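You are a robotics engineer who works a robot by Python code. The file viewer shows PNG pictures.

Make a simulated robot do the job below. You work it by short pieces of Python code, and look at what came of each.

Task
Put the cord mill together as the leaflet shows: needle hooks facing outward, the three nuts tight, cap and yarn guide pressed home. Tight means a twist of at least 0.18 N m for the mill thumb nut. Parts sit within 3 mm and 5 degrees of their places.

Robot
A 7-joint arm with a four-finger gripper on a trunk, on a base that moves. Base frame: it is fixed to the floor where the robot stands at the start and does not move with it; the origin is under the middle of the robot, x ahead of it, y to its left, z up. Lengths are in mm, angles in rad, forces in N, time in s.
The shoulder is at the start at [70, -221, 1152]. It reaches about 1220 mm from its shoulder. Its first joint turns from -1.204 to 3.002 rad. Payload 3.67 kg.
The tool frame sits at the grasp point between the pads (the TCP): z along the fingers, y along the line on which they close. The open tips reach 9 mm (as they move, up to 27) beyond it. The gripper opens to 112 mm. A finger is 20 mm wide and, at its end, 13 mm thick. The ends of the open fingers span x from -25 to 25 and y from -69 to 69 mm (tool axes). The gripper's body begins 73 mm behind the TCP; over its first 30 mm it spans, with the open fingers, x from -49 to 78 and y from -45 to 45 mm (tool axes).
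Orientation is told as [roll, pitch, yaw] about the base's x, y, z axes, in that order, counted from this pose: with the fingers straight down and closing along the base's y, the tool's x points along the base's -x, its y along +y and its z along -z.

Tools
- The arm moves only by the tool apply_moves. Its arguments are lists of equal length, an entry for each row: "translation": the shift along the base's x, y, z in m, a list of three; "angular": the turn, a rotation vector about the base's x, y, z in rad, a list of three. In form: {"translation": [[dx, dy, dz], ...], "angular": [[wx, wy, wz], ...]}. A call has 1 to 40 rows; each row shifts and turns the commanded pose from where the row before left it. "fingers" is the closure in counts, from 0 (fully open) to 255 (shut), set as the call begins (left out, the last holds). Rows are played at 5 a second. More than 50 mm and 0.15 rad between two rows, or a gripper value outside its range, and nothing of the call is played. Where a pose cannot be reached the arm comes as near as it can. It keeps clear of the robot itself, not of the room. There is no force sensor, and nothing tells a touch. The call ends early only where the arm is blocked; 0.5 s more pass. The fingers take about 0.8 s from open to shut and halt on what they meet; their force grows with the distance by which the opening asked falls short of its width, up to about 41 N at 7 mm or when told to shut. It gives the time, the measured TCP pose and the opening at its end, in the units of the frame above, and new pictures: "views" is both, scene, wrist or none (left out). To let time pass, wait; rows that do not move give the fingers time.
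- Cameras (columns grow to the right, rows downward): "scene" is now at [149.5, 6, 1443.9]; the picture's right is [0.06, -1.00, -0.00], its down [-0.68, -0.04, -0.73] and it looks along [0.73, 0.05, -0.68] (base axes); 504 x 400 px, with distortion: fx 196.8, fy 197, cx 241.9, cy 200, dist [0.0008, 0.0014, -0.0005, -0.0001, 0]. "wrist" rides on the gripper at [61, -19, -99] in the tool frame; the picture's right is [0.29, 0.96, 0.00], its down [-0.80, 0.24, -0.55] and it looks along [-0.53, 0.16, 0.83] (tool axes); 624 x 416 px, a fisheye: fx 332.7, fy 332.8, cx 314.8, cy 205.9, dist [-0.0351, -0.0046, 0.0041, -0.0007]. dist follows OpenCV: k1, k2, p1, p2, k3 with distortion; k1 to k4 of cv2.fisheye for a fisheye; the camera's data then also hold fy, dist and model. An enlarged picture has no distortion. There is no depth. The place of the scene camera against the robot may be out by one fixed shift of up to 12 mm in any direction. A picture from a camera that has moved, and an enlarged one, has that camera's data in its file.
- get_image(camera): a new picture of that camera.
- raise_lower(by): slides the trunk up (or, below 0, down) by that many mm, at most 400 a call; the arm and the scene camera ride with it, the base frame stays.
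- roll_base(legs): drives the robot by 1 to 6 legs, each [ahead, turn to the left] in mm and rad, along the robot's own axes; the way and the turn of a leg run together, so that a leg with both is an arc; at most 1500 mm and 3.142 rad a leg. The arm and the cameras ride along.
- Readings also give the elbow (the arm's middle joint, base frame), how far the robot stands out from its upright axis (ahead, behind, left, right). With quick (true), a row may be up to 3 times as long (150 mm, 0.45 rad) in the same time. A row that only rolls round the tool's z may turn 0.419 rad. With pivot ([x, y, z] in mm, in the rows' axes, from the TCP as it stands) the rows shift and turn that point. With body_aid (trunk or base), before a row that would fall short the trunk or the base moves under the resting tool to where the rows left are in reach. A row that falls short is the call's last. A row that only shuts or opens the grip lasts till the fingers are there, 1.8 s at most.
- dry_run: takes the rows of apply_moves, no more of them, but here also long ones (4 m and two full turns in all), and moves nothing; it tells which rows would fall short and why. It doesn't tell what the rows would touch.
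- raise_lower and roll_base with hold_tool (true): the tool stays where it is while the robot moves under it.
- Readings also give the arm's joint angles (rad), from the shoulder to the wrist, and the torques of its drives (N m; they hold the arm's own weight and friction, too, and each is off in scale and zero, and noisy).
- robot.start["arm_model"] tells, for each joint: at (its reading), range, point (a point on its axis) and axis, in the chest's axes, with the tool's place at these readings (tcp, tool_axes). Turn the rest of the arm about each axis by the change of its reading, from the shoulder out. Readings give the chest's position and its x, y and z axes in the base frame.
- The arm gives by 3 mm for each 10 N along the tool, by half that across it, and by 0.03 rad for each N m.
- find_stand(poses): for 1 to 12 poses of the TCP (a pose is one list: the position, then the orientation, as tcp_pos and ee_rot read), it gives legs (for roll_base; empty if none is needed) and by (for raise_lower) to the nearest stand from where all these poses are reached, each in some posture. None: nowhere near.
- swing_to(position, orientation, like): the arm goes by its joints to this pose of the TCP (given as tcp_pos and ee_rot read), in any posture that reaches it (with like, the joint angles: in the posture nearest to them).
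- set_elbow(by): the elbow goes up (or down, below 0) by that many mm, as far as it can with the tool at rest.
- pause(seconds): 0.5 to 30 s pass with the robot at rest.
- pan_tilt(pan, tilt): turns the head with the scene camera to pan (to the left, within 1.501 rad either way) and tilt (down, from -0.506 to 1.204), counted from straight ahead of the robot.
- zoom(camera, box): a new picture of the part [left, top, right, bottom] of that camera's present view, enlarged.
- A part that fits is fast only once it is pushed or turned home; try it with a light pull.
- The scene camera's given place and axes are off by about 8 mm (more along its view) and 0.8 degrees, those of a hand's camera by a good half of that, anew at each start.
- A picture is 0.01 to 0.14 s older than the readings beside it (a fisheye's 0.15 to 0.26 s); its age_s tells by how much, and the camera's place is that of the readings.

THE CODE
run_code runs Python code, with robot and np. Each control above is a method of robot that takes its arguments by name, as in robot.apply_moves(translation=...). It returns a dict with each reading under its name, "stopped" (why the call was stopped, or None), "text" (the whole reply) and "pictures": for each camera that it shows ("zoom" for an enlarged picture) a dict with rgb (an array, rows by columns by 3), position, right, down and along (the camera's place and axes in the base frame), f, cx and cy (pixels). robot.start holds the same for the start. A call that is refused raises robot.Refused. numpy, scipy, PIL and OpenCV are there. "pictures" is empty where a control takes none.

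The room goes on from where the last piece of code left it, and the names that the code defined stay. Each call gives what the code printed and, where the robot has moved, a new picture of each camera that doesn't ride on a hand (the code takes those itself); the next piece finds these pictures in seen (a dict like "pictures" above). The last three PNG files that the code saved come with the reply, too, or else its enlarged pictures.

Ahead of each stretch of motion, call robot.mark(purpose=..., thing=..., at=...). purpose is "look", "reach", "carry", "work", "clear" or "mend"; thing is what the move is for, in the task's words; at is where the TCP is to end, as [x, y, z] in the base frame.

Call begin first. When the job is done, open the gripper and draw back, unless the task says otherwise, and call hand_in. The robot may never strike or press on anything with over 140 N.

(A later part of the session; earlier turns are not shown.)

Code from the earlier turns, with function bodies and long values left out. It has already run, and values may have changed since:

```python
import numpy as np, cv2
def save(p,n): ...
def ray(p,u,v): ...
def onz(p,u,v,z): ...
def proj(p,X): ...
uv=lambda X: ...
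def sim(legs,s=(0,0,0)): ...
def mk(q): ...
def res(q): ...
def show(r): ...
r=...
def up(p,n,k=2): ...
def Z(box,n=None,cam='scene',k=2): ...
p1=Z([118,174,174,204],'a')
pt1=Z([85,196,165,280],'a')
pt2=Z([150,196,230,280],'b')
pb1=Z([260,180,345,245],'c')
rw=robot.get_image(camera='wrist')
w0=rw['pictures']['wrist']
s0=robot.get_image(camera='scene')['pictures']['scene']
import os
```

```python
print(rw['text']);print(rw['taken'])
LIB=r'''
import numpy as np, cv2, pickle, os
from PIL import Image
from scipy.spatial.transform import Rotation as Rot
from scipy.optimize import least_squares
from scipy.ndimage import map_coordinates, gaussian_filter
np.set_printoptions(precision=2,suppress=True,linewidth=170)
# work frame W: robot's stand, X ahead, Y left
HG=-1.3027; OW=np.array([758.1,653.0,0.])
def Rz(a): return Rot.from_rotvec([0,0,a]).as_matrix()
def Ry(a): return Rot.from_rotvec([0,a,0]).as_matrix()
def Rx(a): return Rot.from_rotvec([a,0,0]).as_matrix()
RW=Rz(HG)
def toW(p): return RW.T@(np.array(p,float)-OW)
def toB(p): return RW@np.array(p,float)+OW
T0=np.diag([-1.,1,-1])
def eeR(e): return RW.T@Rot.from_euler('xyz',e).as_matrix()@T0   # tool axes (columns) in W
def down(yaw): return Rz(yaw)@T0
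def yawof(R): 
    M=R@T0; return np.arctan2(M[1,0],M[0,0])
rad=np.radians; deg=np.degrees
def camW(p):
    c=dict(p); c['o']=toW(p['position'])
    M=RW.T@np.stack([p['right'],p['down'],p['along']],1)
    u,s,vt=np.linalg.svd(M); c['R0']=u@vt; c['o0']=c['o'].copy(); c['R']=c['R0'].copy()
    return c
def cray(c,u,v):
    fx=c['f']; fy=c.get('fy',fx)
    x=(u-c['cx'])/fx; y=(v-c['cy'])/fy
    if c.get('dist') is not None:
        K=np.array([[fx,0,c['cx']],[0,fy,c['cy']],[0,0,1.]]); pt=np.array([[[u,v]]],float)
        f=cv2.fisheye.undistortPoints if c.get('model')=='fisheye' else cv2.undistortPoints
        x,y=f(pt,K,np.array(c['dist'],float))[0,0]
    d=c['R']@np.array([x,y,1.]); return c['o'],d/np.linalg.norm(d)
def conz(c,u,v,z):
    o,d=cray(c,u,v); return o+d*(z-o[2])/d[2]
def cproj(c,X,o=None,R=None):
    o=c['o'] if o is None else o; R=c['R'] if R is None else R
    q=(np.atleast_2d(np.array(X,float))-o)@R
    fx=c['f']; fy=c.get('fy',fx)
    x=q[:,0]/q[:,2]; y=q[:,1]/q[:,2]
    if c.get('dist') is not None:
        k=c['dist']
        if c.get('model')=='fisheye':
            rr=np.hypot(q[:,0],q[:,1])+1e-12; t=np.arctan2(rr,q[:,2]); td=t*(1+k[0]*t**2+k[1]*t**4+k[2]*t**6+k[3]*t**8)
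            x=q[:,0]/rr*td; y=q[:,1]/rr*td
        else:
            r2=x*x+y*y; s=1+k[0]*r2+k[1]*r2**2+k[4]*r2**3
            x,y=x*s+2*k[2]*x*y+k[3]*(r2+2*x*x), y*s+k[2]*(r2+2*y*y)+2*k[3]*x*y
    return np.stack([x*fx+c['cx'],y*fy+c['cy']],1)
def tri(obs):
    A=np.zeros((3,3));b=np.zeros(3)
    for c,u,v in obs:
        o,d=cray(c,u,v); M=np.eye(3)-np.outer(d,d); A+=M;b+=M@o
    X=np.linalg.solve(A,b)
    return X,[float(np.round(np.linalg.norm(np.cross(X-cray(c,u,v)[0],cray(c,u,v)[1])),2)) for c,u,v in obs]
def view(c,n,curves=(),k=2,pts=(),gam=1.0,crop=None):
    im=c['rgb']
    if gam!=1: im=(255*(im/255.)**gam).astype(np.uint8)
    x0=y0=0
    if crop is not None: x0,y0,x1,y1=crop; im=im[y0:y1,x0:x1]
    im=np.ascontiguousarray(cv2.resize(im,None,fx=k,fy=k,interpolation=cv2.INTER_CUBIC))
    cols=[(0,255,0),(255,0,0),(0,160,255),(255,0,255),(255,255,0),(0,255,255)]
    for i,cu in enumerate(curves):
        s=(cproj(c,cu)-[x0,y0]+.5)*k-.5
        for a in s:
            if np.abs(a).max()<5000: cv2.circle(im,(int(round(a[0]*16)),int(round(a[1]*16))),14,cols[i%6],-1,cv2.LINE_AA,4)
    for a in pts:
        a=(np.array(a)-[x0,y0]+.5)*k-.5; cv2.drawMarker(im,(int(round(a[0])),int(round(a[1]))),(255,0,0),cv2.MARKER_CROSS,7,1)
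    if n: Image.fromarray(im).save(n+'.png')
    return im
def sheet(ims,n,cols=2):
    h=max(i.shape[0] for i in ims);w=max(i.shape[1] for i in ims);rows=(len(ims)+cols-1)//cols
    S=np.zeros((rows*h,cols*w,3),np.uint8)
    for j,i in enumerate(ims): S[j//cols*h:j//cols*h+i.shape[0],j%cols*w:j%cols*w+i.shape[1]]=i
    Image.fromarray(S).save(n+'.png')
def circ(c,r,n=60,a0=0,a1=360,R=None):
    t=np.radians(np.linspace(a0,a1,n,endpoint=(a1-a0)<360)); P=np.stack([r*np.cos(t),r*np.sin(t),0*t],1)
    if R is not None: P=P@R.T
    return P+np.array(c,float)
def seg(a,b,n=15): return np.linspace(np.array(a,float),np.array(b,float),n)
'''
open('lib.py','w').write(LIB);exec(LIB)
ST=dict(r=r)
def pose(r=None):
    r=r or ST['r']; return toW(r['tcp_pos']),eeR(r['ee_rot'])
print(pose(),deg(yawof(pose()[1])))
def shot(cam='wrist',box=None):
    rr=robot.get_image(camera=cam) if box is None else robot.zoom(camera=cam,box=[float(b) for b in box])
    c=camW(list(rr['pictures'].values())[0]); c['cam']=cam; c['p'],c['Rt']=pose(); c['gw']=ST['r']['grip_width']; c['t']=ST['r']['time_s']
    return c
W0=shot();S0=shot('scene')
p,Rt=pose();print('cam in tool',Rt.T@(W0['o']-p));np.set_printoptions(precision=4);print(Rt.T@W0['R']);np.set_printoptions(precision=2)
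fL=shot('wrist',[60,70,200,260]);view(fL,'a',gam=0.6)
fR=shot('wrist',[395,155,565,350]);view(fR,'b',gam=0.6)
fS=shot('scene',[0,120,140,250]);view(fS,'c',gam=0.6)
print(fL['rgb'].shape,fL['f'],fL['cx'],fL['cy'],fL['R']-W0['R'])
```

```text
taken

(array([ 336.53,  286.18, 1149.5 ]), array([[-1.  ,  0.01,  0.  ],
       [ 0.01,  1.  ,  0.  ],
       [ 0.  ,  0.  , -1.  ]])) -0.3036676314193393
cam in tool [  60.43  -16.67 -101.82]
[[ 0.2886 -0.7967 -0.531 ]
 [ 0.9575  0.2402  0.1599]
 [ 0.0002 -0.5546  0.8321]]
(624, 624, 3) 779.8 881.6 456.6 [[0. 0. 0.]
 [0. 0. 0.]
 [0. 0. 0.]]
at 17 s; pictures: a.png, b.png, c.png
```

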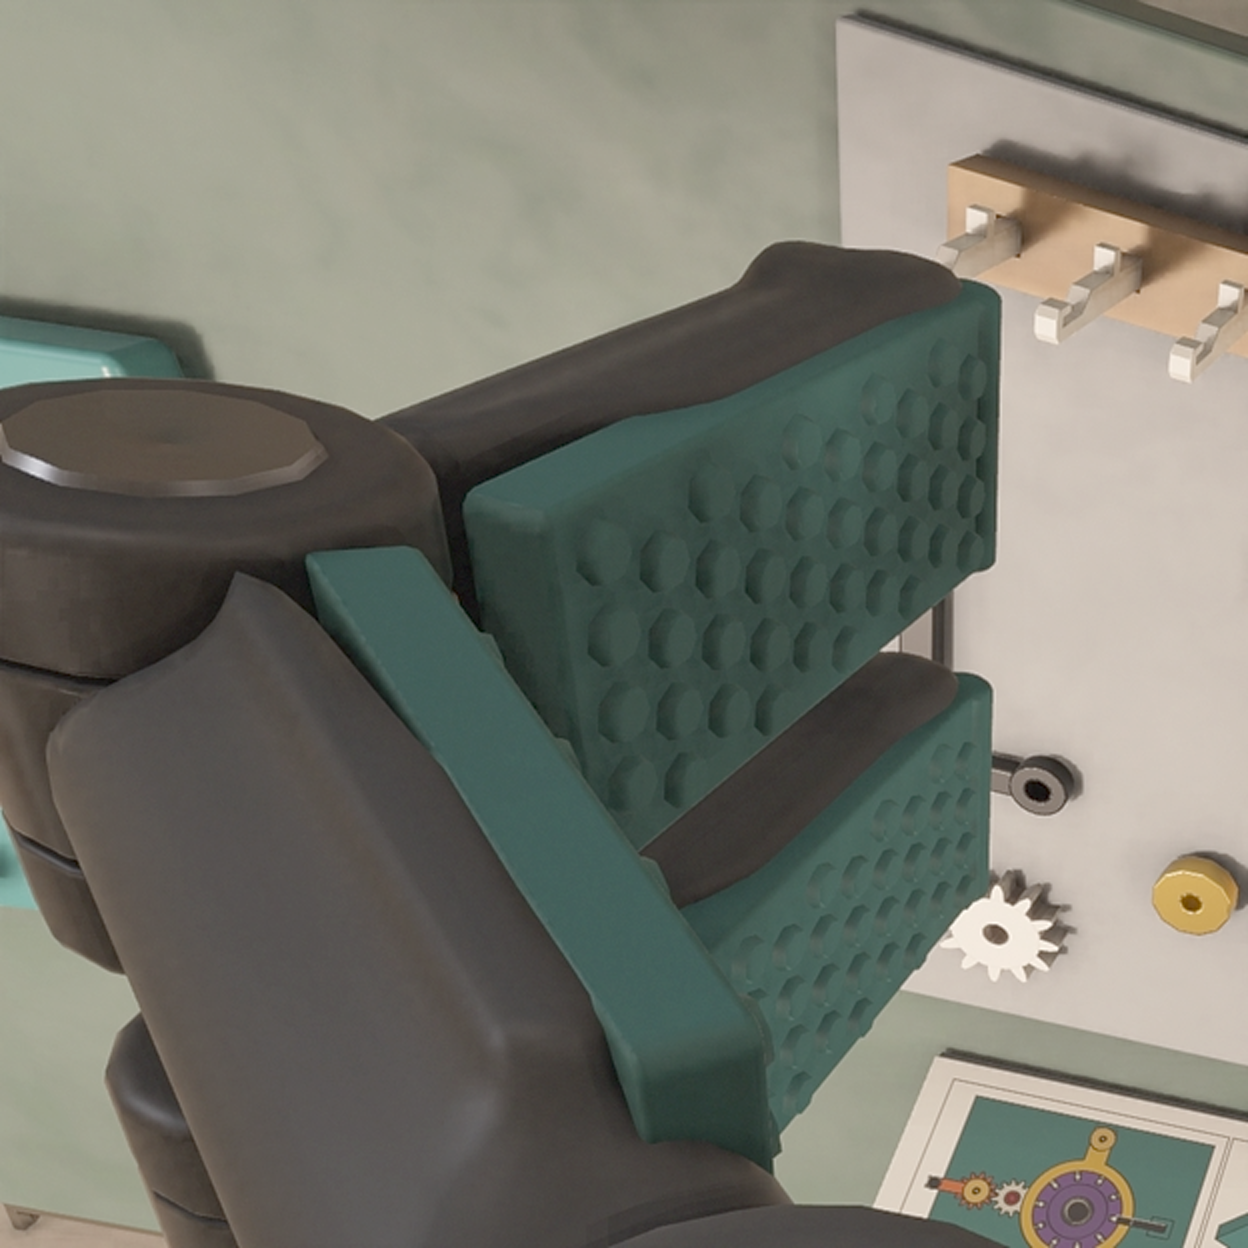

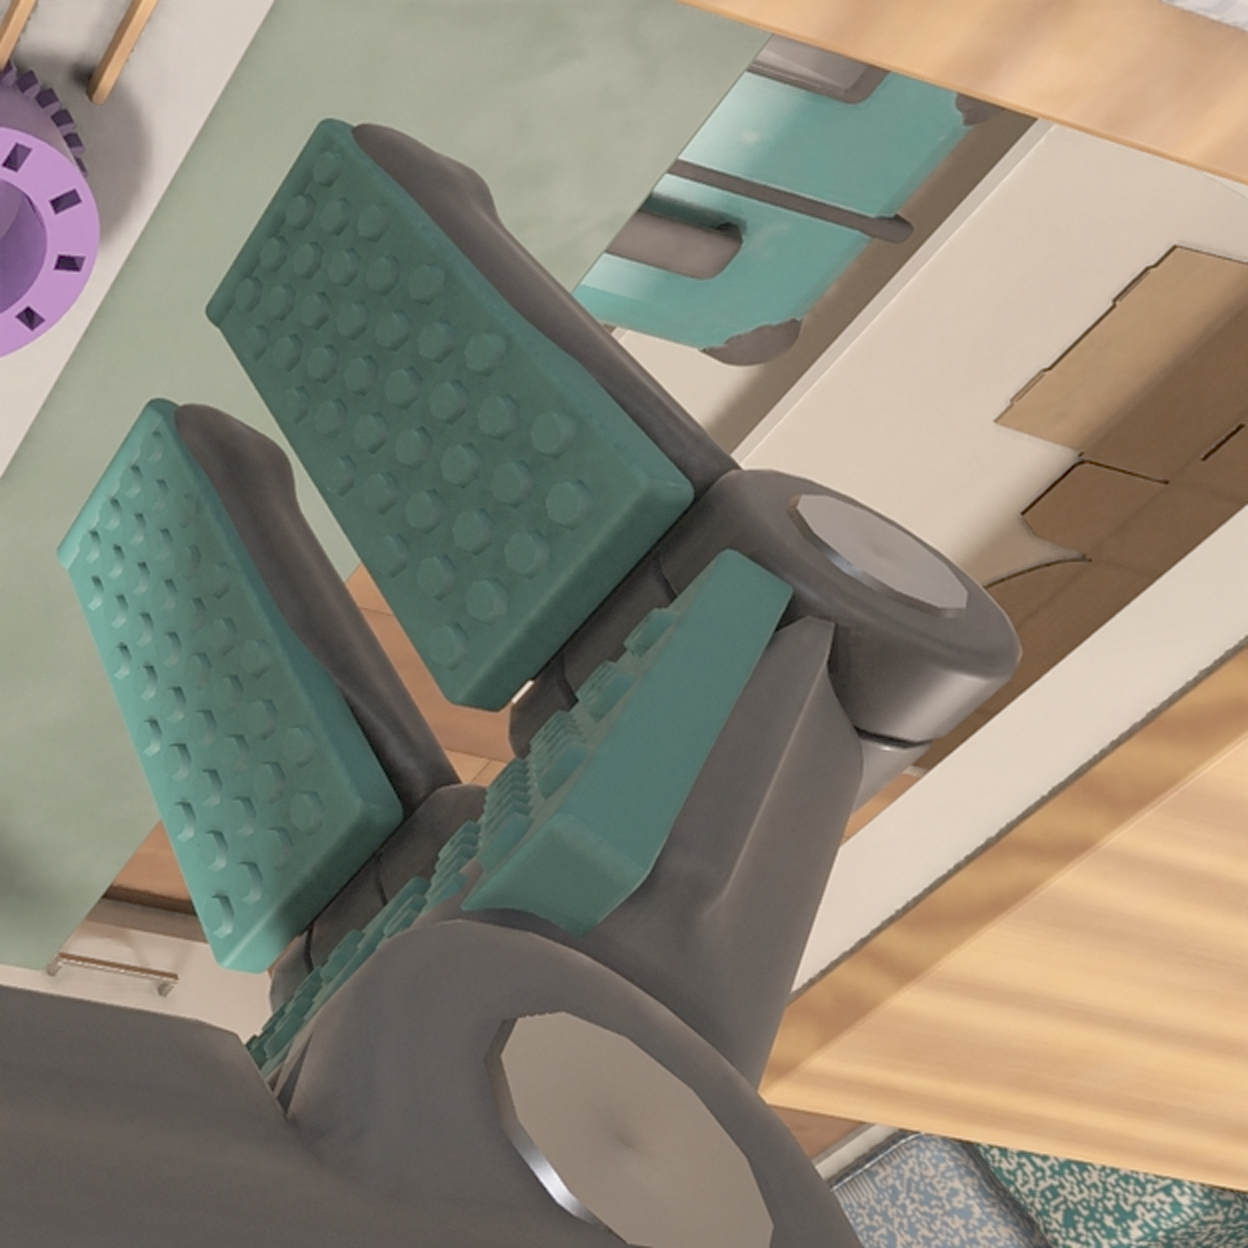

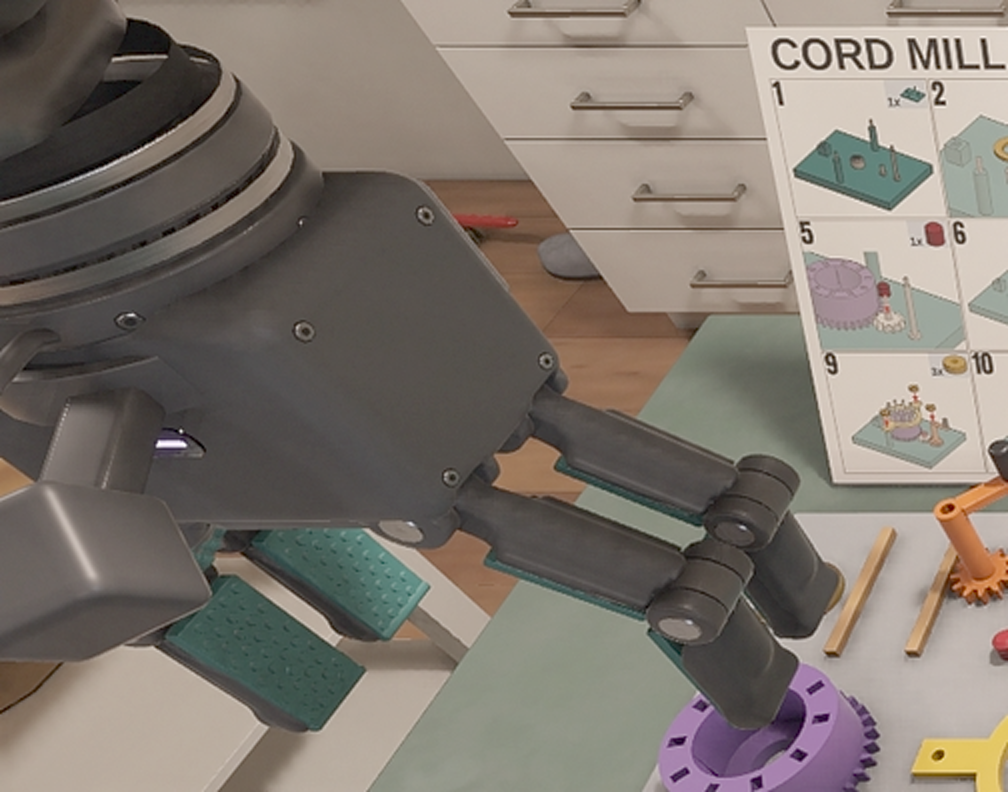

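```python
def h(u,v,k=2): return ((u+.5)/k-.5,(v+.5)/k-.5)
def tool_on(c,u,v,ax,val):
    o,d=cray(c,u,v); o=c['Rt'].T@(o-c['p']); d=c['Rt'].T@d
    return o+d*(val-o[ax])/d[ax]
for n,q in dict(tipo=(998,292),tipi=(994,568),baseo=(548,515),ftipi=(990,683),ftipo=(987,895)).items(): print('L',n,tool_on(fL,*h(*q),1,-56))
for n,q in dict(tipo=(322,122),tipi=(207,312),baseo=(648,478),basei=(447,697),ftipi=(150,402),ftipo=(58,552),fbasei=(362,800),fbaseo=(218,962)).items(): print('R',n,tool_on(fR,*h(*q),1,56))
wa=shot('wrist',[335,140,425,230]);view(wa,'a')
wb=shot('wrist',[275,195,400,290]);view(wb,'b')
wc=shot('wrist',[205,70,345,195]);view(wc,'c')
```

```text
L tipo [ 26.03 -56.     0.2 ]
L tipi [  7.03 -56.     0.82]
L baseo [ 26.91 -56.   -42.71]
L ftipi [ -1.96 -56.     0.7 ]
L ftipo [-21.36 -56.     1.31]
R tipo [22.43 56.   12.37]
R tipi [ 2.54 56.   12.  ]
R baseo [ 23.49  56.   -35.06]
R basei [  3.79  56.   -34.61]
R ftipi [-8.33 56.   12.16]
R ftipo [-28.25  56.    12.  ]
R fbasei [ -6.51  56.   -34.94]
R fbaseo [-26.24  56.   -34.85]
at 17 s; pictures: a.png, b.png, c.png
```

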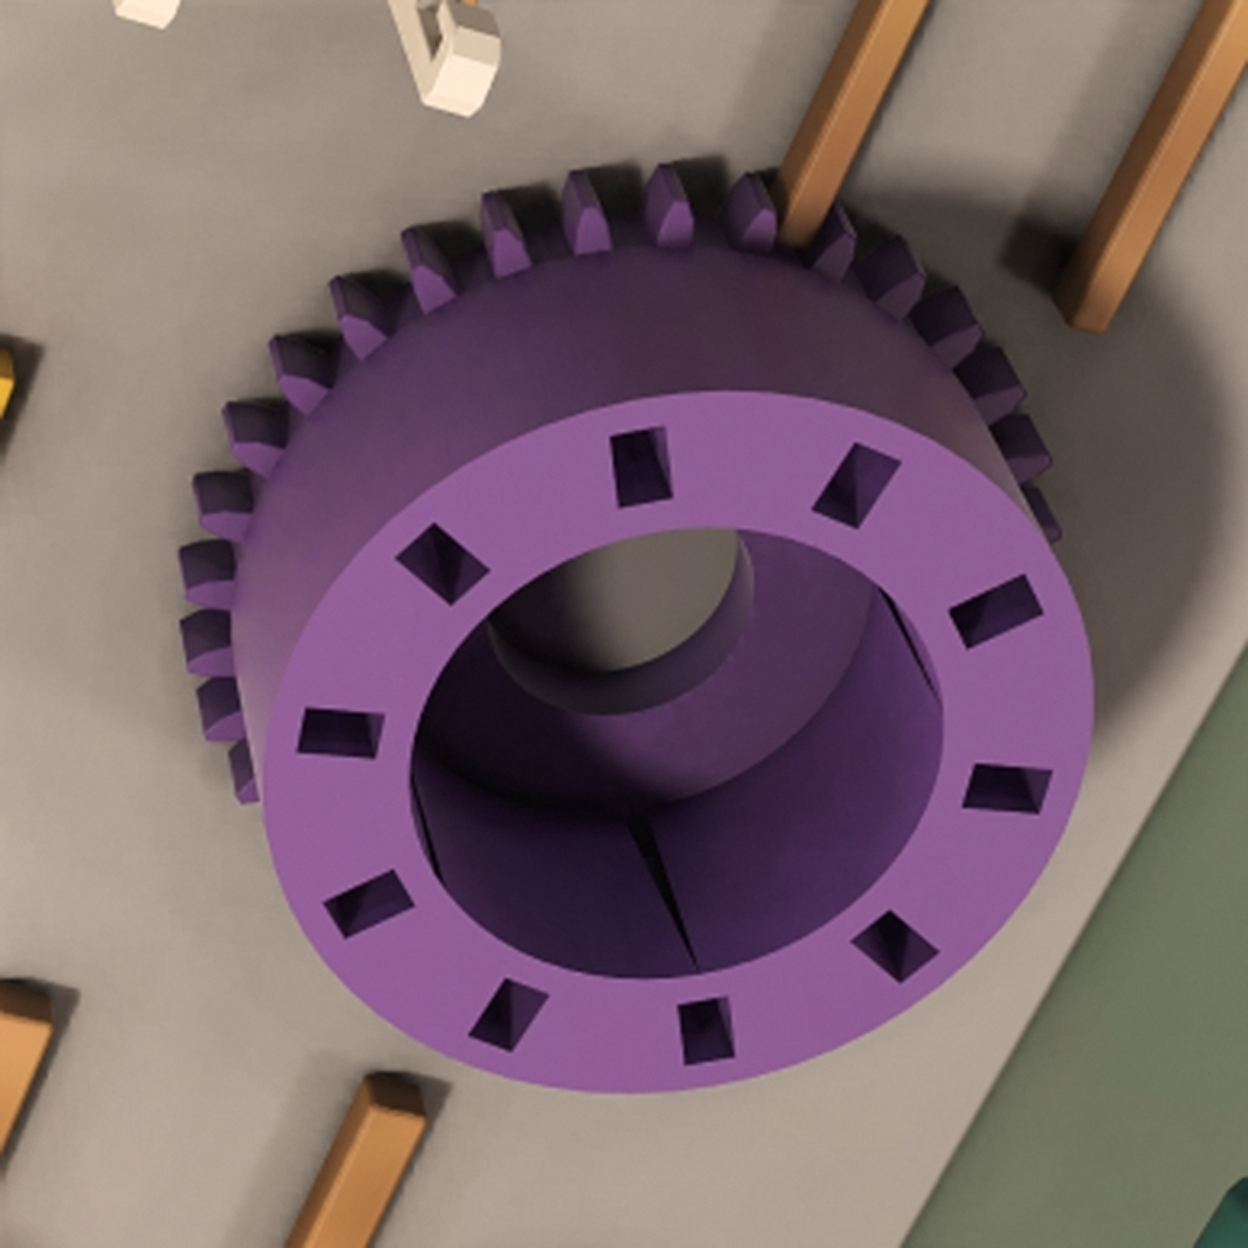

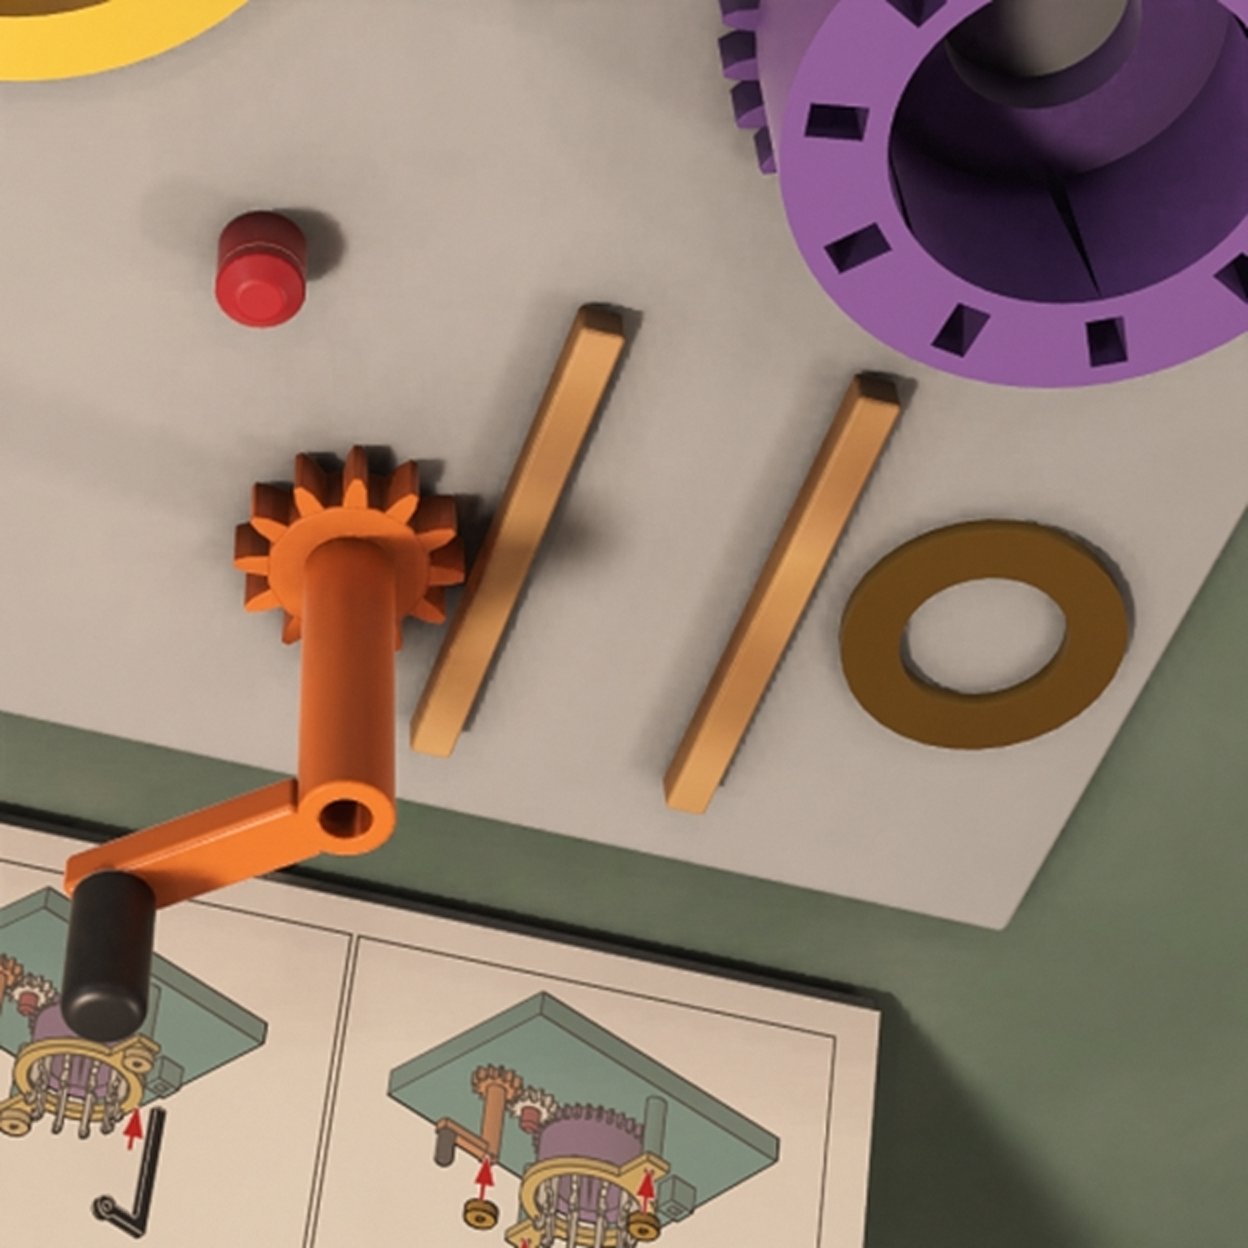

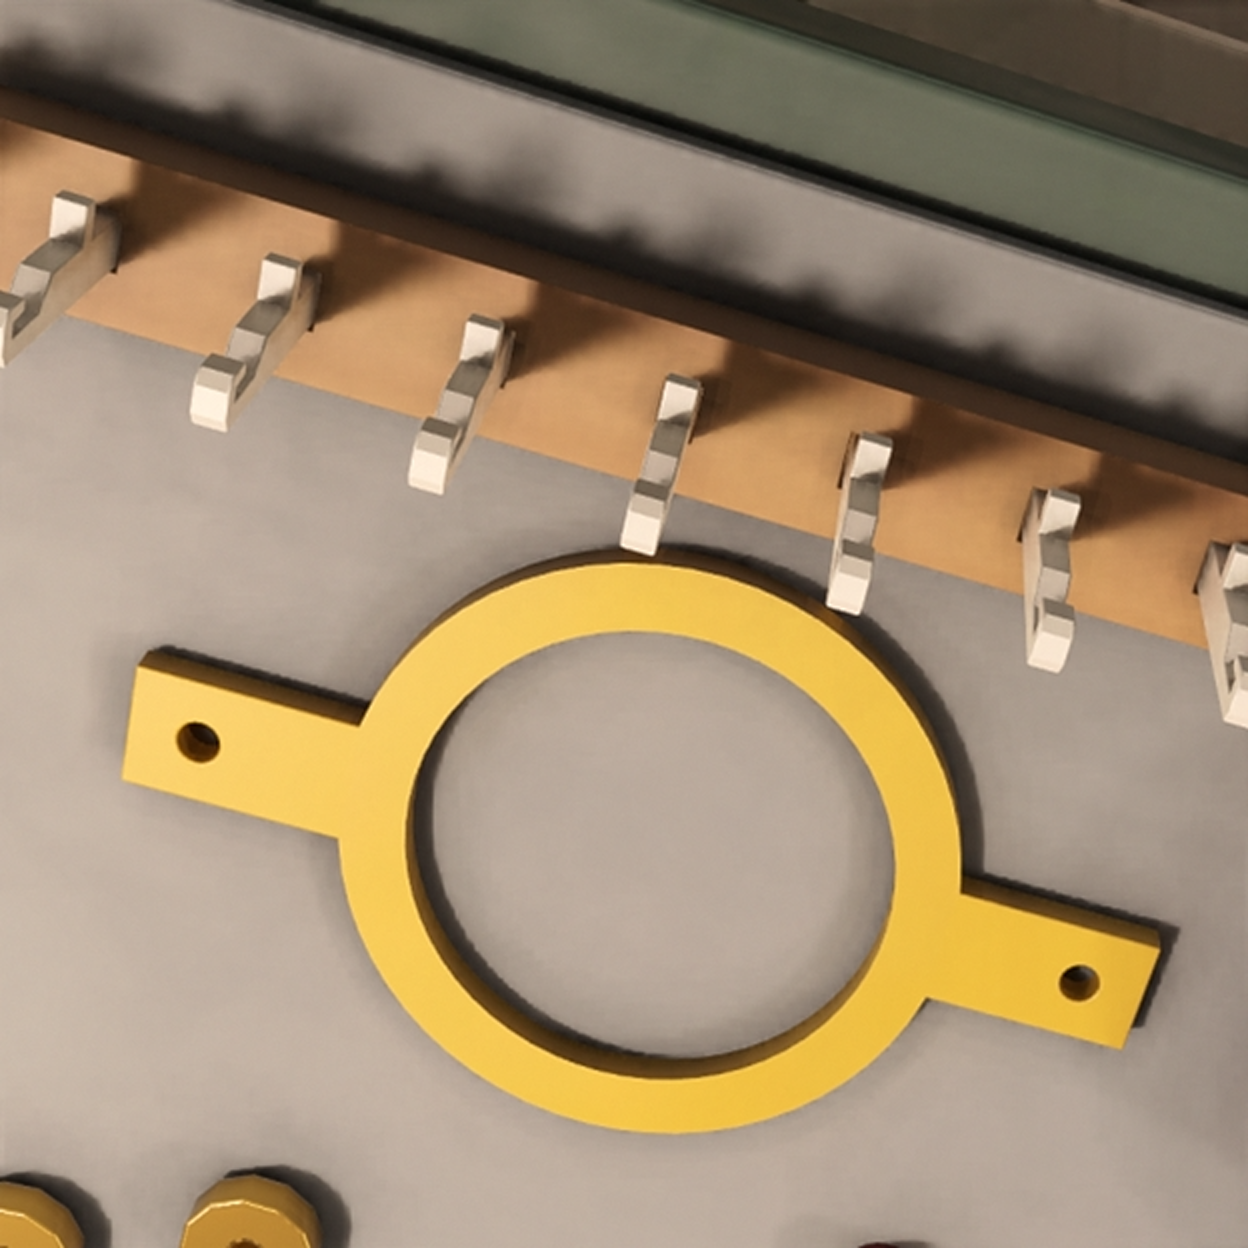

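```python
st1,st2,sb1=camW(pt1),camW(pt2),camW(pb1)
for c in (st1,st2,sb1): c['cam']='scene';c['t']=ST['r']['time_s']
for n,ob in dict(crank=[(st1,676,70),(wb,346,818)],cap=[(st1,765,270),(wb,254,298)],h1=[(st1,661,452),(wc,1079,983)],h2=[(st2,479,452),(wc,199,742)],
   nut=[(st2,485,99),(fL,1191,903)],idler=[(st2,738,136),(fL,996,933)],eye=[(st2,699,256),(fL,1039,790)],tray=[(st2,820,775),(fL,838,22)],
   slot=[(st1,481,395),(wa,368,904)],slot2=[(st1,448,452),(wa,341,733)],needle=[(st2,652,575),(fL,925,300)],needle2=[(st2,557,575),(fL,1046,328)]).items():
    print(n,*tri([(c,*h(u,v)) for c,u,v in ob]))
for z in (822,826,830):
  print(z,'washer',conz(wb,*h(985,637),z),conz(wb,*h(841,640),z),conz(wb,*h(1129,630),z),'stick',conz(wb,*h(900,408),z+4),conz(wb,*h(703,812),z+4),'leaf',conz(wb,*h(878,1008),z),conz(wb,*h(2,822),z))
print('hub',conz(sb1,*h(450,368),855),'posts',conz(sb1,*h(408,71),915),conz(sb1,*h(588,456),915),'idler',conz(sb1,*h(634,372),842),'shaft',conz(sb1,*h(737,360),842),'sock',conz(sb1,*h(201,388),860))
```

```text
crank [619.92 364.04 876.68] [1.3, 1.3]
cap [565.07 332.2  818.71] [1.7, 1.7]
h1 [488.33 350.78 811.02] [1.37, 1.37]
h2 [486.96 189.94 811.76] [1.0, 1.0]
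nut [560.28 183.99 902.14] [16.82, 16.82]
idler [633.65 105.84 816.01] [1.24, 1.24]
eye [574.72 116.7  812.8 ] [1.38, 1.38]
tray [370.71  56.52 801.78] [0.67, 0.67]
slot [512.78 419.18 828.12] [9.95, 9.95]
slot2 [469.9  395.56 865.92] [11.39, 11.39]
needle [408.78 107.71 872.96] [0.55, 0.55]
needle2 [405.61 136.74 878.97] [0.13, 0.13]
822 washer [598.45 474.34 822.  ] [606.28 450.23 822.  ] [589.78 498.04 822.  ] stick [553.26 439.89 826.  ] [648.63 439.13 826.  ] leaf [691.08 490.29 822.  ] [690.99 317.81 822.  ]
826 washer [595.45 472.43 826.  ] [603.21 448.55 826.  ] [586.86 495.92 826.  ] stick [550.65 438.29 830.  ] [645.13 437.54 830.  ] leaf [687.21 488.23 826.  ] [687.12 317.36 826.  ]
830 washer [592.44 470.52 830.  ] [600.13 446.86 830.  ] [583.93 493.79 830.  ] stick [548.04 436.69 834.  ] [641.62 435.94 834.  ] leaf [683.34 486.18 830.  ] [683.26 316.92 830.  ]
hub [ 601.43 -212.29  855.  ] posts [ 673.85 -199.98  915.  ] [ 523.3  -222.37  915.  ] idler [ 609.83 -276.04  842.  ] shaft [ 614.65 -310.58  842.  ] sock [ 589.86 -131.57  860.  ]
at 17 s; pictures: none, as the robot has not moved
```

```python
LIB2=r'''
P=globals().get('P',{}); OBS=globals().get('OBS',[])
P.setdefault('wt',np.zeros(3));P.setdefault('wr',np.zeros(3));P.setdefault('st',np.zeros(3));P.setdefault('sr',np.zeros(3))
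def rv(w):
    t=np.linalg.norm(w)
    if t<1e-12: return np.eye(3)
    k=np.array(w)/t; K=np.array([[0,-k[2],k[1]],[k[2],0,-k[0]],[-k[1],k[0],0]]); return np.eye(3)+np.sin(t)*K+(1-np.cos(t))*K@K
def skey(c): return 'n%.1f'%c['t']
def tpose(c):
    n=P.get(skey(c))
    if n is None: return c['p'],c['Rt']
    return c['p']+n[:3], rv(n[3:]*1e-3)@c['Rt']
def fix(c):
    """apply the calibration (rotations in mrad)"""
    if c['cam']=='wrist':
        p,Rt=tpose(c); ot=c['Rt'].T@(c['o0']-c['p'])+P['wt']; Rc=rv(P['wr']*1e-3)@c['Rt'].T@c['R0']
        c['o']=p+Rt@ot; c['R']=Rt@Rc
    else:
        c['o']=c['o0']+P['st']; c['R']=c['R0']@rv(P['sr']*1e-3)
    return c
def lin(c,sig=0.7):
    k='_g%.1f'%sig
    if k not in c: c[k]=np.stack([gaussian_filter(c['rgb'][...,i].astype(float),sig) for i in range(3)],-1)
    return c[k]
def find(c,fn,rng=6,w=None,pol=0,thr=3.0,near=0.0,sig=0.7):
    """fn(c)->(N,3) points along one curve; w: channel weights; pol: sign of the step along the normal (left of travel in the picture)"""
    fix(c); s=cproj(c,fn(c)); t=np.gradient(s,axis=0); t/=np.linalg.norm(t,axis=1)[:,None]+1e-9; n=np.stack([t[:,1],-t[:,0]],1)
    g=lin(c,sig); H,Wd=g.shape[:2]; d=np.arange(-rng-1,rng+1.01,.25); idx=[];Q=[]
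    for i in range(len(s)):
        xy=s[i]+d[:,None]*n[i]
        if xy.min()<2 or xy[:,0].max()>Wd-3 or xy[:,1].max()>H-3: continue
        pr=0
        for e in (-1,0,1): pr=pr+np.stack([map_coordinates(g[...,j],[xy[:,1]+e*t[i,1],xy[:,0]+e*t[i,0]],order=1) for j in range(3)],1)/3
        gr=np.zeros_like(pr); gr[2:-2]=pr[4:]-pr[:-4]
        if w is None: m=np.linalg.norm(gr,axis=1)/1.7
        else:
            m=gr@np.array(w,float); m=np.abs(m) if pol==0 else m*pol
        mm=m*np.exp(-near*(d/rng)**2); j=int(np.argmax(mm[4:-4]))+4
        if m[j]<thr or j<=4 or j>=len(d)-5: continue
        a=j;b=j
        while a>0 and m[a-1]>.5*m[j] and j-a<10:a-=1
        while b<len(d)-1 and m[b+1]>.5*m[j] and b-j<10:b+=1
        ww=m[a:b+1]-.5*m[j]; idx.append(i);Q.append(s[i]+n[i]*(d[a:b+1]@ww/ww.sum()))
    return dict(c=c,fn=fn,idx=np.array(idx,int),q=np.array(Q).reshape(-1,2),n=n[idx],kw=dict(w=w,pol=pol,thr=thr,near=near,sig=sig),wt=1.)
def ptobs(c,fn,uv,wt=1.):
    return dict(c=c,fn=lambda c,fn=fn:np.array([fn(c),fn(c)]),idx=np.array([0,1]),q=np.array([uv,uv],float),n=np.eye(2),kw=None,wt=wt)
def ores(o):
    if len(o['idx'])==0: return np.zeros(0)
    return ((cproj(o['c'],o['fn'](o['c'])[o['idx']])-o['q'])*o['n']).sum(1)
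def solve(free,obs,pri=None,fs=0.7,extra=None,cov=False):
    """free: names or (name,[indices]); pri: {name:(mean,sigma)}"""
    F=[(f,list(range(np.size(P[f])))) if isinstance(f,str) else (f[0],list(f[1])) for f in free]
    for f,_ in F: P[f]=np.array(P[f],float)
    cams=list({id(o['c']):o['c'] for o in obs}.values())
    def put(x):
        i=0
        for f,ix in F: P[f][ix]=x[i:i+len(ix)]; i+=len(ix)
        for c in cams: fix(c)
    def res(x):
        put(x); R=[]
        for o in obs:
            e=ores(o); R.append(o['wt']*np.sign(e)*fs*np.sqrt(np.log1p((e/fs)**2)))
        for f,(m,s) in (pri or {}).items(): R.append((P[f]-m)/s)
        if extra: R.append(np.atleast_1d(extra()))
        return np.concatenate(R)
    x0=np.concatenate([P[f][ix] for f,ix in F]); n=len(x0)
    def jac(x):
        r0=res(x); J=np.zeros((len(r0),n))
        for i in range(n):
            y=x.copy(); y[i]+=1e-3; J[:,i]=(res(y)-r0)/1e-3
        return J
    s=least_squares(res,x0,jac=jac,max_nfev=40,xtol=1e-7,ftol=1e-6); put(s.x)
    if cov:
        sd=np.sqrt(np.diag(np.linalg.pinv(s.jac.T@s.jac))); i=0
        for f,ix in F: print('  ',f,P[f],'+-',sd[i:i+len(ix)]); i+=len(ix)
    return s
def refind(obs,rng):
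    for o in obs:
        if o['kw'] is not None:
            wt=o['wt']; nm=o.get('name'); o.update(find(o['c'],o['fn'],rng,**o['kw'])); o['wt']=wt
    return obs
def fit(free,obs,rngs=(8,4,2.5),pri=None,extra=None,fixed=(),cov=False):
    for i,g in enumerate(rngs):
        refind(obs,g); solve(free,list(obs)+list(fixed),pri,fs=max(.5,g/4),extra=extra,cov=cov and i==len(rngs)-1)
    return stat(obs)
def stat(obs): return [(len(o['idx']),round(float(np.median(np.abs(ores(o)))),2) if len(o['idx']) else None) for o in obs]
def E(c,fn,wt=1.,**kw):
    o=find(c,fn,3,**kw); o['wt']=wt; return o
def over(c,obs,n=None,**kw):
    fix(c); return view(c,n,[o['fn'](c) for o in obs if o['c'] is c],**kw)
def C(name,ri=3,dz=None,n=60,a0=0,a1=360):
    """horizontal circle of P[name]=[x,y,z,r,...]"""
    return lambda c: circ(P[name][:3]+[0,0,0 if dz is None else P[name][dz]],P[name][ri],n,a0,a1)
def zbox(X,half,cam='wrist'):
    """zoom at world point X, half = half width in mm"""
    base=fix(shot(cam)); X=np.array(X,float); s=cproj(base,X)[0]; hp=base['f']*half/np.linalg.norm(X-base['o'])
    if cam=='scene': hp=base['f']*half/((X-base['o'])@base['R'][:,2])
    H,Wd=base['rgb'].shape[:2]
    b=[max(0,s[0]-hp),max(0,s[1]-hp*(.8 if cam=='scene' else 1)),min(Wd,s[0]+hp),min(H,s[1]+hp*(.8 if cam=='scene' else 1))]
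    return fix(shot(cam,[round(v) for v in b]))
'''
open('lib2.py','w').write(LIB2);exec(LIB2)
for c in (st1,st2,sb1): c['p'],c['Rt']=pose()
P['washer']=np.r_[conz(wb,*h(985,637),806),26,15]
P['cyl']=np.r_[conz(wa,*h(682,748),850),43.5,28]
P['ring']=np.r_[conz(wc,*h(652,852),811),55,44]
P['rh1']=np.r_[conz(wc,*h(1079,983),811),3.6];P['rh2']=np.r_[conz(wc,*h(199,742),811),3.6]
P['crk']=np.r_[conz(wb,*h(346,818),877),7.5,4.3]
P['cap']=np.r_[conz(wb,*h(254,298),819),3.5]
ob0={}
ob0['washer']=[E(wb,C('washer',3)),E(wb,C('washer',4))]
ob0['cyl']=[E(wa,C('cyl',3)),E(wa,C('cyl',4))]
ob0['ring']=[E(wc,C('ring',3,n=100)),E(wc,C('ring',4,n=100))]
ob0['rh1']=[E(wc,C('rh1',n=24))];ob0['rh2']=[E(wc,C('rh2',n=24))]
ob0['crk']=[E(wb,C('crk',4,n=24))]
for k,o in ob0.items():
    print(k,fit([(k,[0,1,3,4] if len(o)==2 else [0,1,len(P[k])-1])],o,rngs=(10,5,2.5) if len(o)==2 else (4,2)),P[k])
allo=sum(ob0.values(),[])
sheet([over(c,allo,k=1) for c in (wa,wb,wc)],'a')
```

```text
Traceback (most recent call last):
  File "code15", line 103, in <module>
    open('lib2.py','w').write(LIB2);exec(LIB2)
                                    ~~~~^^^^^^
AttributeError: 'numpy.ndarray' object has no attribute 'setdefault'
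at 17 s; pictures: none, as the robot has not moved
```

```python
P={};exec(LIB2)
for c in (st1,st2,sb1): c['p'],c['Rt']=pose()
P['washer']=np.r_[conz(wb,*h(985,637),806),26,15]
P['cyl']=np.r_[conz(wa,*h(682,748),850),43.5,28]
P['ring']=np.r_[conz(wc,*h(652,852),811),55,44]
P['rh1']=np.r_[conz(wc,*h(1079,983),811),3.6];P['rh2']=np.r_[conz(wc,*h(199,742),811),3.6]
P['crk']=np.r_[conz(wb,*h(346,818),877),7.5,4.3]
ob0={}
ob0['washer']=[E(wb,C('washer',3)),E(wb,C('washer',4))]
ob0['cyl']=[E(wa,C('cyl',3)),E(wa,C('cyl',4))]
ob0['ring']=[E(wc,C('ring',3,n=100),w=(.5,.5,0)),E(wc,C('ring',4,n=100),w=(.5,.5,0))]
ob0['rh1']=[E(wc,C('rh1',n=24))];ob0['rh2']=[E(wc,C('rh2',n=24))]
ob0['crk']=[E(wb,C('crk',4,n=24))]
for k,o in ob0.items():
    print(k,fit([(k,[0,1,3,4] if len(o)==2 else [0,1,len(P[k])-1])],o,rngs=(10,5,2.5) if len(o)==2 else (4,2)),P[k])
allo=sum(ob0.values(),[])
sheet([over(c,allo,k=1) for c in (wa,wb,wc)],'a')
```

```text
washer [(60, 0.56), (60, 0.44)] [610.1  481.82 806.    27.33  13.85]
cyl [(60, 0.19), (58, 0.11)] [484.33 438.57 850.    45.08  29.01]
ring [(89, 0.12), (100, 0.08)] [489.21 270.11 811.    55.42  43.64]
rh1 [(24, 0.07)] [489.81 350.65 811.     3.65]
rh2 [(24, 0.06)] [488.51 189.39 811.     3.7 ]
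crk [(24, 0.05)] [621.5  364.29 877.     7.5    4.28]
at 17 s; pictures: a.png
```

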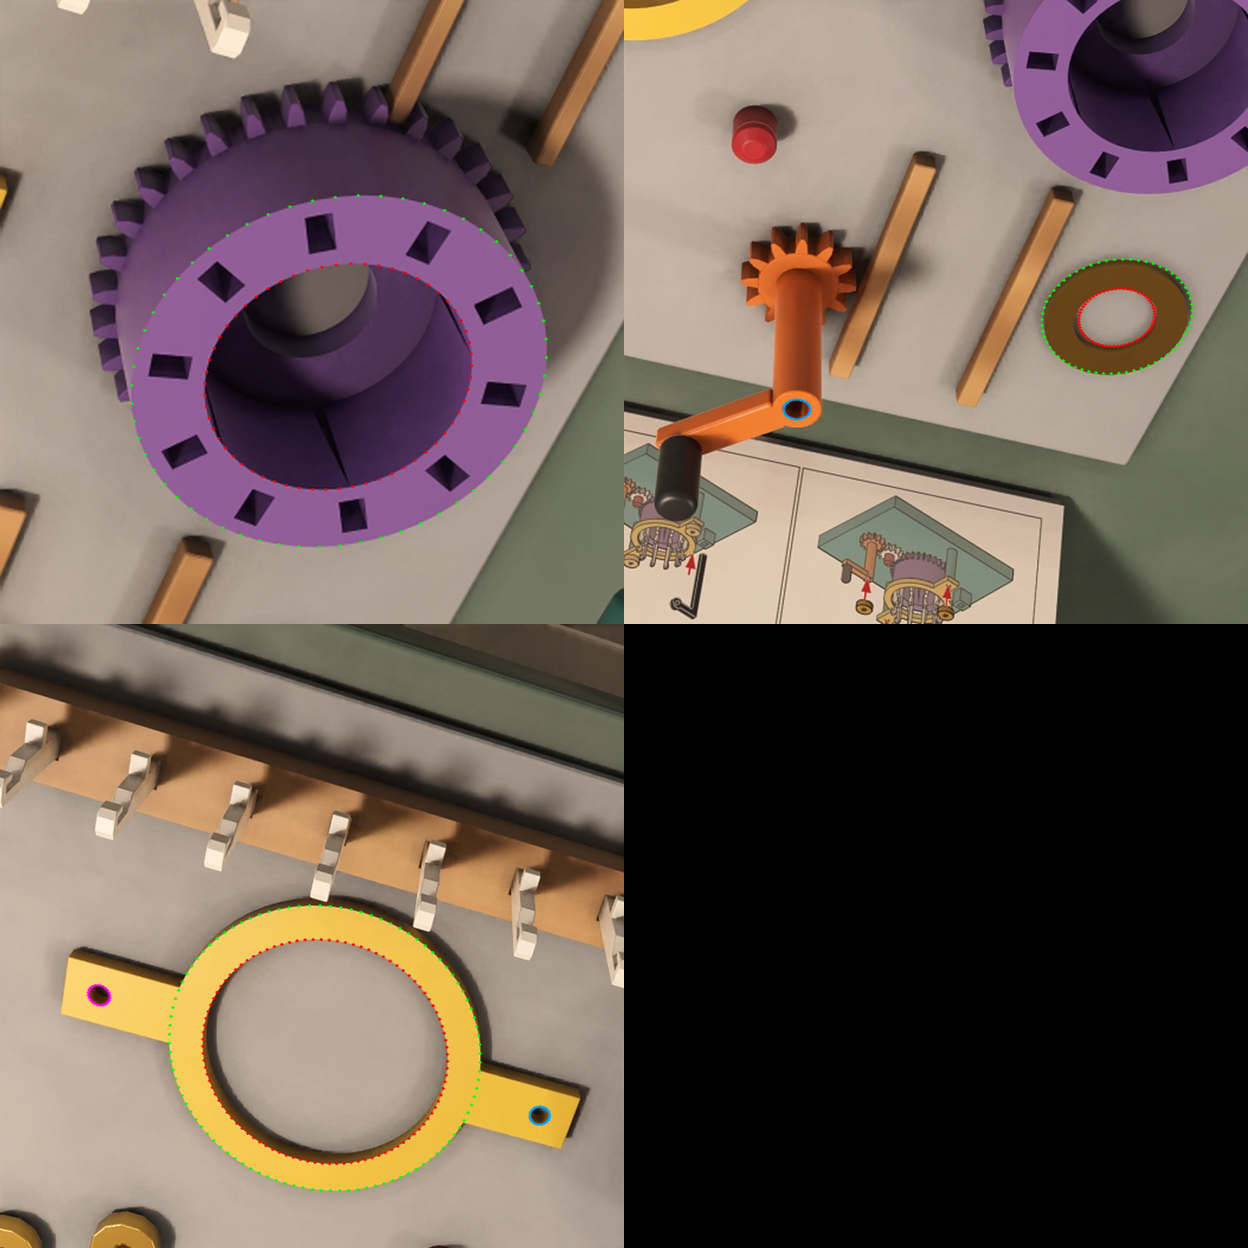

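```python
wn=shot('wrist',[180,180,250,250]); wbase=shot('wrist',[0,110,70,230]); wcap=zbox([565,332,815],40)
wr1=zbox([490,350,811],45); wr2=zbox([488,190,811],45); wk=zbox([625,350,860],55); ww=zbox([610,482,806],45)
wne=[zbox([408,y,850],55) for y in (150,240,330)]
ftL=shot('wrist',[125,75,195,215]);ftR=shot('wrist',[400,160,490,290])
sS={n:zbox(X,hf,'scene') for n,X,hf in [('ring',[489,270,811],100),('nuts',[610,160,815],100),('crank',[610,350,840],100),('n1',[408,170,850],100),('n2',[408,310,850],100),('base',[620,-230,850],130),('cyl',[484,438,840],100)]}
LIB3=r'''
from scipy.interpolate import PchipInterpolator
def counts(w): return int(np.clip(round(np.interp(w,*GT)),0,255))
def plan(way,v=200.,w=0.6,acc=2,vend=None):
    """way: list of (p,R) after the commanded pose; smooth path -> poses per row"""
    ps=[ST['cp']]+[np.array(a[0],float) for a in way]; Rs=[ST['cR']]
    for a in way: Rs.append(Rs[-1] if a[1] is None else a[1])
    vs=[a[2] if len(a)>2 else v for a in way]
    rs=[Rot.from_matrix(Rs[i+1]@Rs[i].T).as_rotvec() for i in range(len(way))]
    dt=[max(np.linalg.norm(ps[i+1]-ps[i])/vs[i],np.linalg.norm(rs[i])/w,1e-3) for i in range(len(way))]
    T=np.r_[0,np.cumsum(dt)]; N=600; tt=np.linspace(0,T[-1],N+1)
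    # piecewise-linear path, corners rounded by a running mean in time
    def at(t):
        t=min(max(t,0),T[-1]); i=min(np.searchsorted(T,t,'right')-1,len(way)-1); f=(t-T[i])/dt[i]
        return ps[i]+(ps[i+1]-ps[i])*f, rv(rs[i]*f)@Rs[i]
    sm=0.2*acc if T[-1]>0.25 else 0.
    n=max(1,int(np.ceil((T[-1]+sm)/0.2-1e-6))); out=[]
    for j in range(1,n+1):
        t=(T[-1]+sm)*j/n; S=[at(t-e) for e in np.linspace(0,sm,9)]
        out.append((np.mean([s[0] for s in S],0),Rot.from_matrix(np.array([s[1] for s in S])).mean().as_matrix()))
    return out
def rows(poses):
    p,R=ST['cp'],ST['cR']; tr=[];an=[]
    for q,Q in poses:
        tr.append([float(x) for x in RW@(q-p)/1000]); an.append([float(x) for x in RW@Rot.from_matrix(Q@R.T).as_rotvec()]); p,R=q,Q
    return tr,an
def status(r=None):
    r=r or ST['r']; p,R=pose(r); e=Rot.from_matrix(R@ST['cR'].T).as_rotvec()*1e3
    print('t',r['time_s'],'p',p,'yaw %.1f'%deg(yawof(R)),'err',p-ST['cp'],'mrad',np.round(e,1),'w',r['grip_width'],'j',r['joint angles'],'tq',r['joint torques'],'STOP '+str(r['stopped']) if r['stopped'] else '')
def play(poses,fingers=None,quiet=False,**kw):
    for i in range(0,len(poses),40):
        ch=poses[i:i+40]; tr,an=rows(ch)
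        if fingers is not None and i==0: kw2=dict(kw,fingers=int(fingers)); ST['f']=int(fingers)
        else: kw2=kw
        r=robot.apply_moves(translation=tr,angular=an,**kw2); ST['r']=r; ST['cp'],ST['cR']=ch[-1][0].copy(),ch[-1][1].copy()
        LOG.append((r['time_s'],ST['cp'].copy(),ST['cR'].copy(),*pose(),r['grip_width'],ST.get('f'),r['joint angles'],r['joint torques']))
        extra=[l for l in r['text'].split('\n') if l.split(':')[0] not in KNOWN and l.strip()]
        if extra: print('NOTE',extra)
        if r['stopped']: status(); raise RuntimeError('stopped: %s'%r['stopped'])
    if not quiet: status()
    return r
KNOWN=['time_s','tcp_pos','ee_rot','grip_width','joint angles','joint torques','elbow','trunk travel left (down, up)','robot x, y, heading','stands out','chest position','chest axes','head pan, tilt']
def go(way,fingers=None,quiet=False,**kw): return play(plan(way,**kw),fingers,quiet)
def grip(f,n=1,quiet=False): return play([(ST['cp'],ST['cR'])]*n,f,quiet)
def mark(purpose,thing,p): robot.mark(purpose=purpose,thing=thing,at=[float(round(x,1)) for x in toB(p)])
def dry(way):
    tr,an=rows([(np.array(a[0],float),a[1]) for a in way]); print(robot.dry_run(translation=tr,angular=an)['text'])
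'''
open('lib3.py','w').write(LIB3);exec(LIB3)
LOG=[];GT=([0,112],[255,0])
ST['cp'],ST['cR']=pose()
tgt=np.array([610,482,905.])
dry([(tgt,down(rad(-90))),([610,482,826],down(rad(-90))),([610,400,980],down(rad(-90))),([605,-215,980],down(rad(-90))),([605,-215,850],down(rad(-90)))])
sheet([view(c,None,k=1) for c in (wn,wbase,wcap,wne[0])],'a')
```

```text
every row is in reach
at 17 s; pictures: scene, a.png
```

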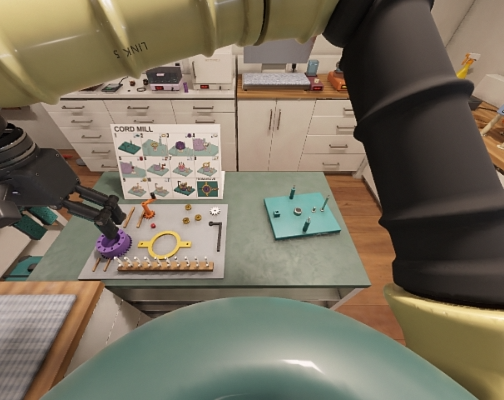

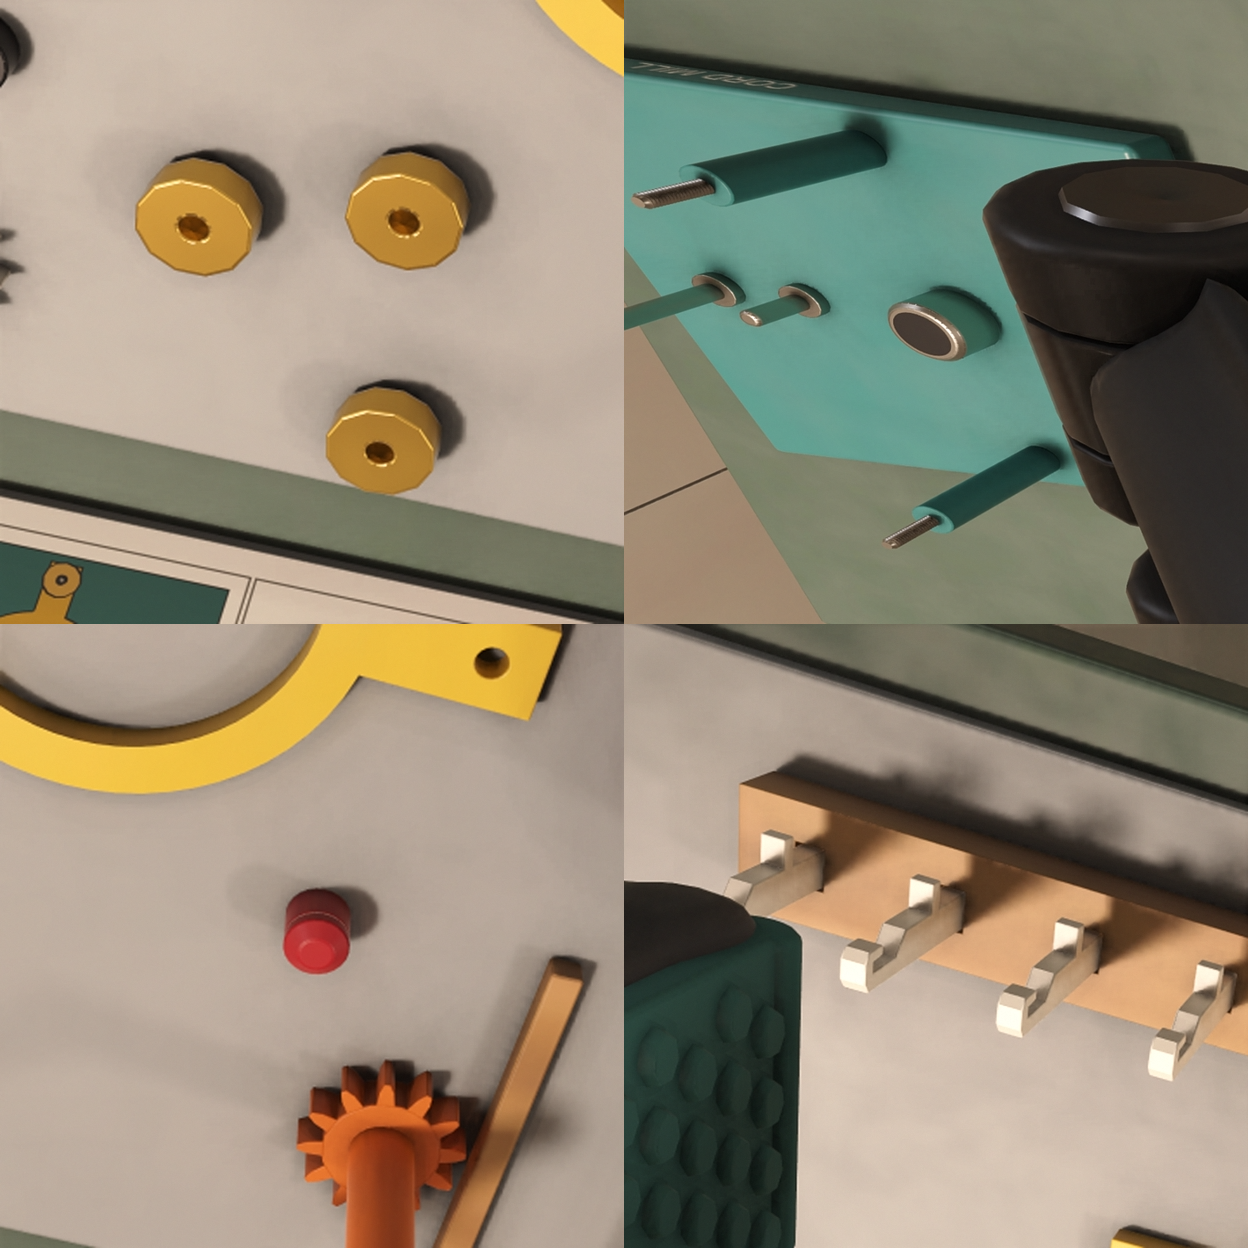

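```python
mark('reach','washer',[610,482,826])
go([([606,479,945],down(rad(-90))),([610,482,905],None)],fingers=100,v=220,w=0.7)
W1=shot();view(W1,'a')
print('cam in tool',W1['Rt'].T@(W1['o0']-W1['p']));np.set_printoptions(precision=4);print(W1['Rt'].T@W1['R0']);np.set_printoptions(precision=2)
```

```text
NOTE ["joints allow a turn about the tool's z of: [2.967, -2.793]"]
t 20.1 p [609.36 482.42 904.8 ] yaw -89.9 err [-0.64  0.42 -0.2 ] mrad [ 2.  -1.   2.5] w 67.4 j [1.742, -0.408, 1.323, 1.121, 1.854, 1.356, -0.096] tq [42.95, 8.27, 16.99, -4.05, -0.43, -0.05, 0.05] 
cam in tool [  61.82  -17.78 -100.49]
[[ 0.2873 -0.7977 -0.5302]
 [ 0.9578  0.2394  0.1588]
 [ 0.0003 -0.5535  0.8329]]
at 20 s; pictures: scene, a.png
```

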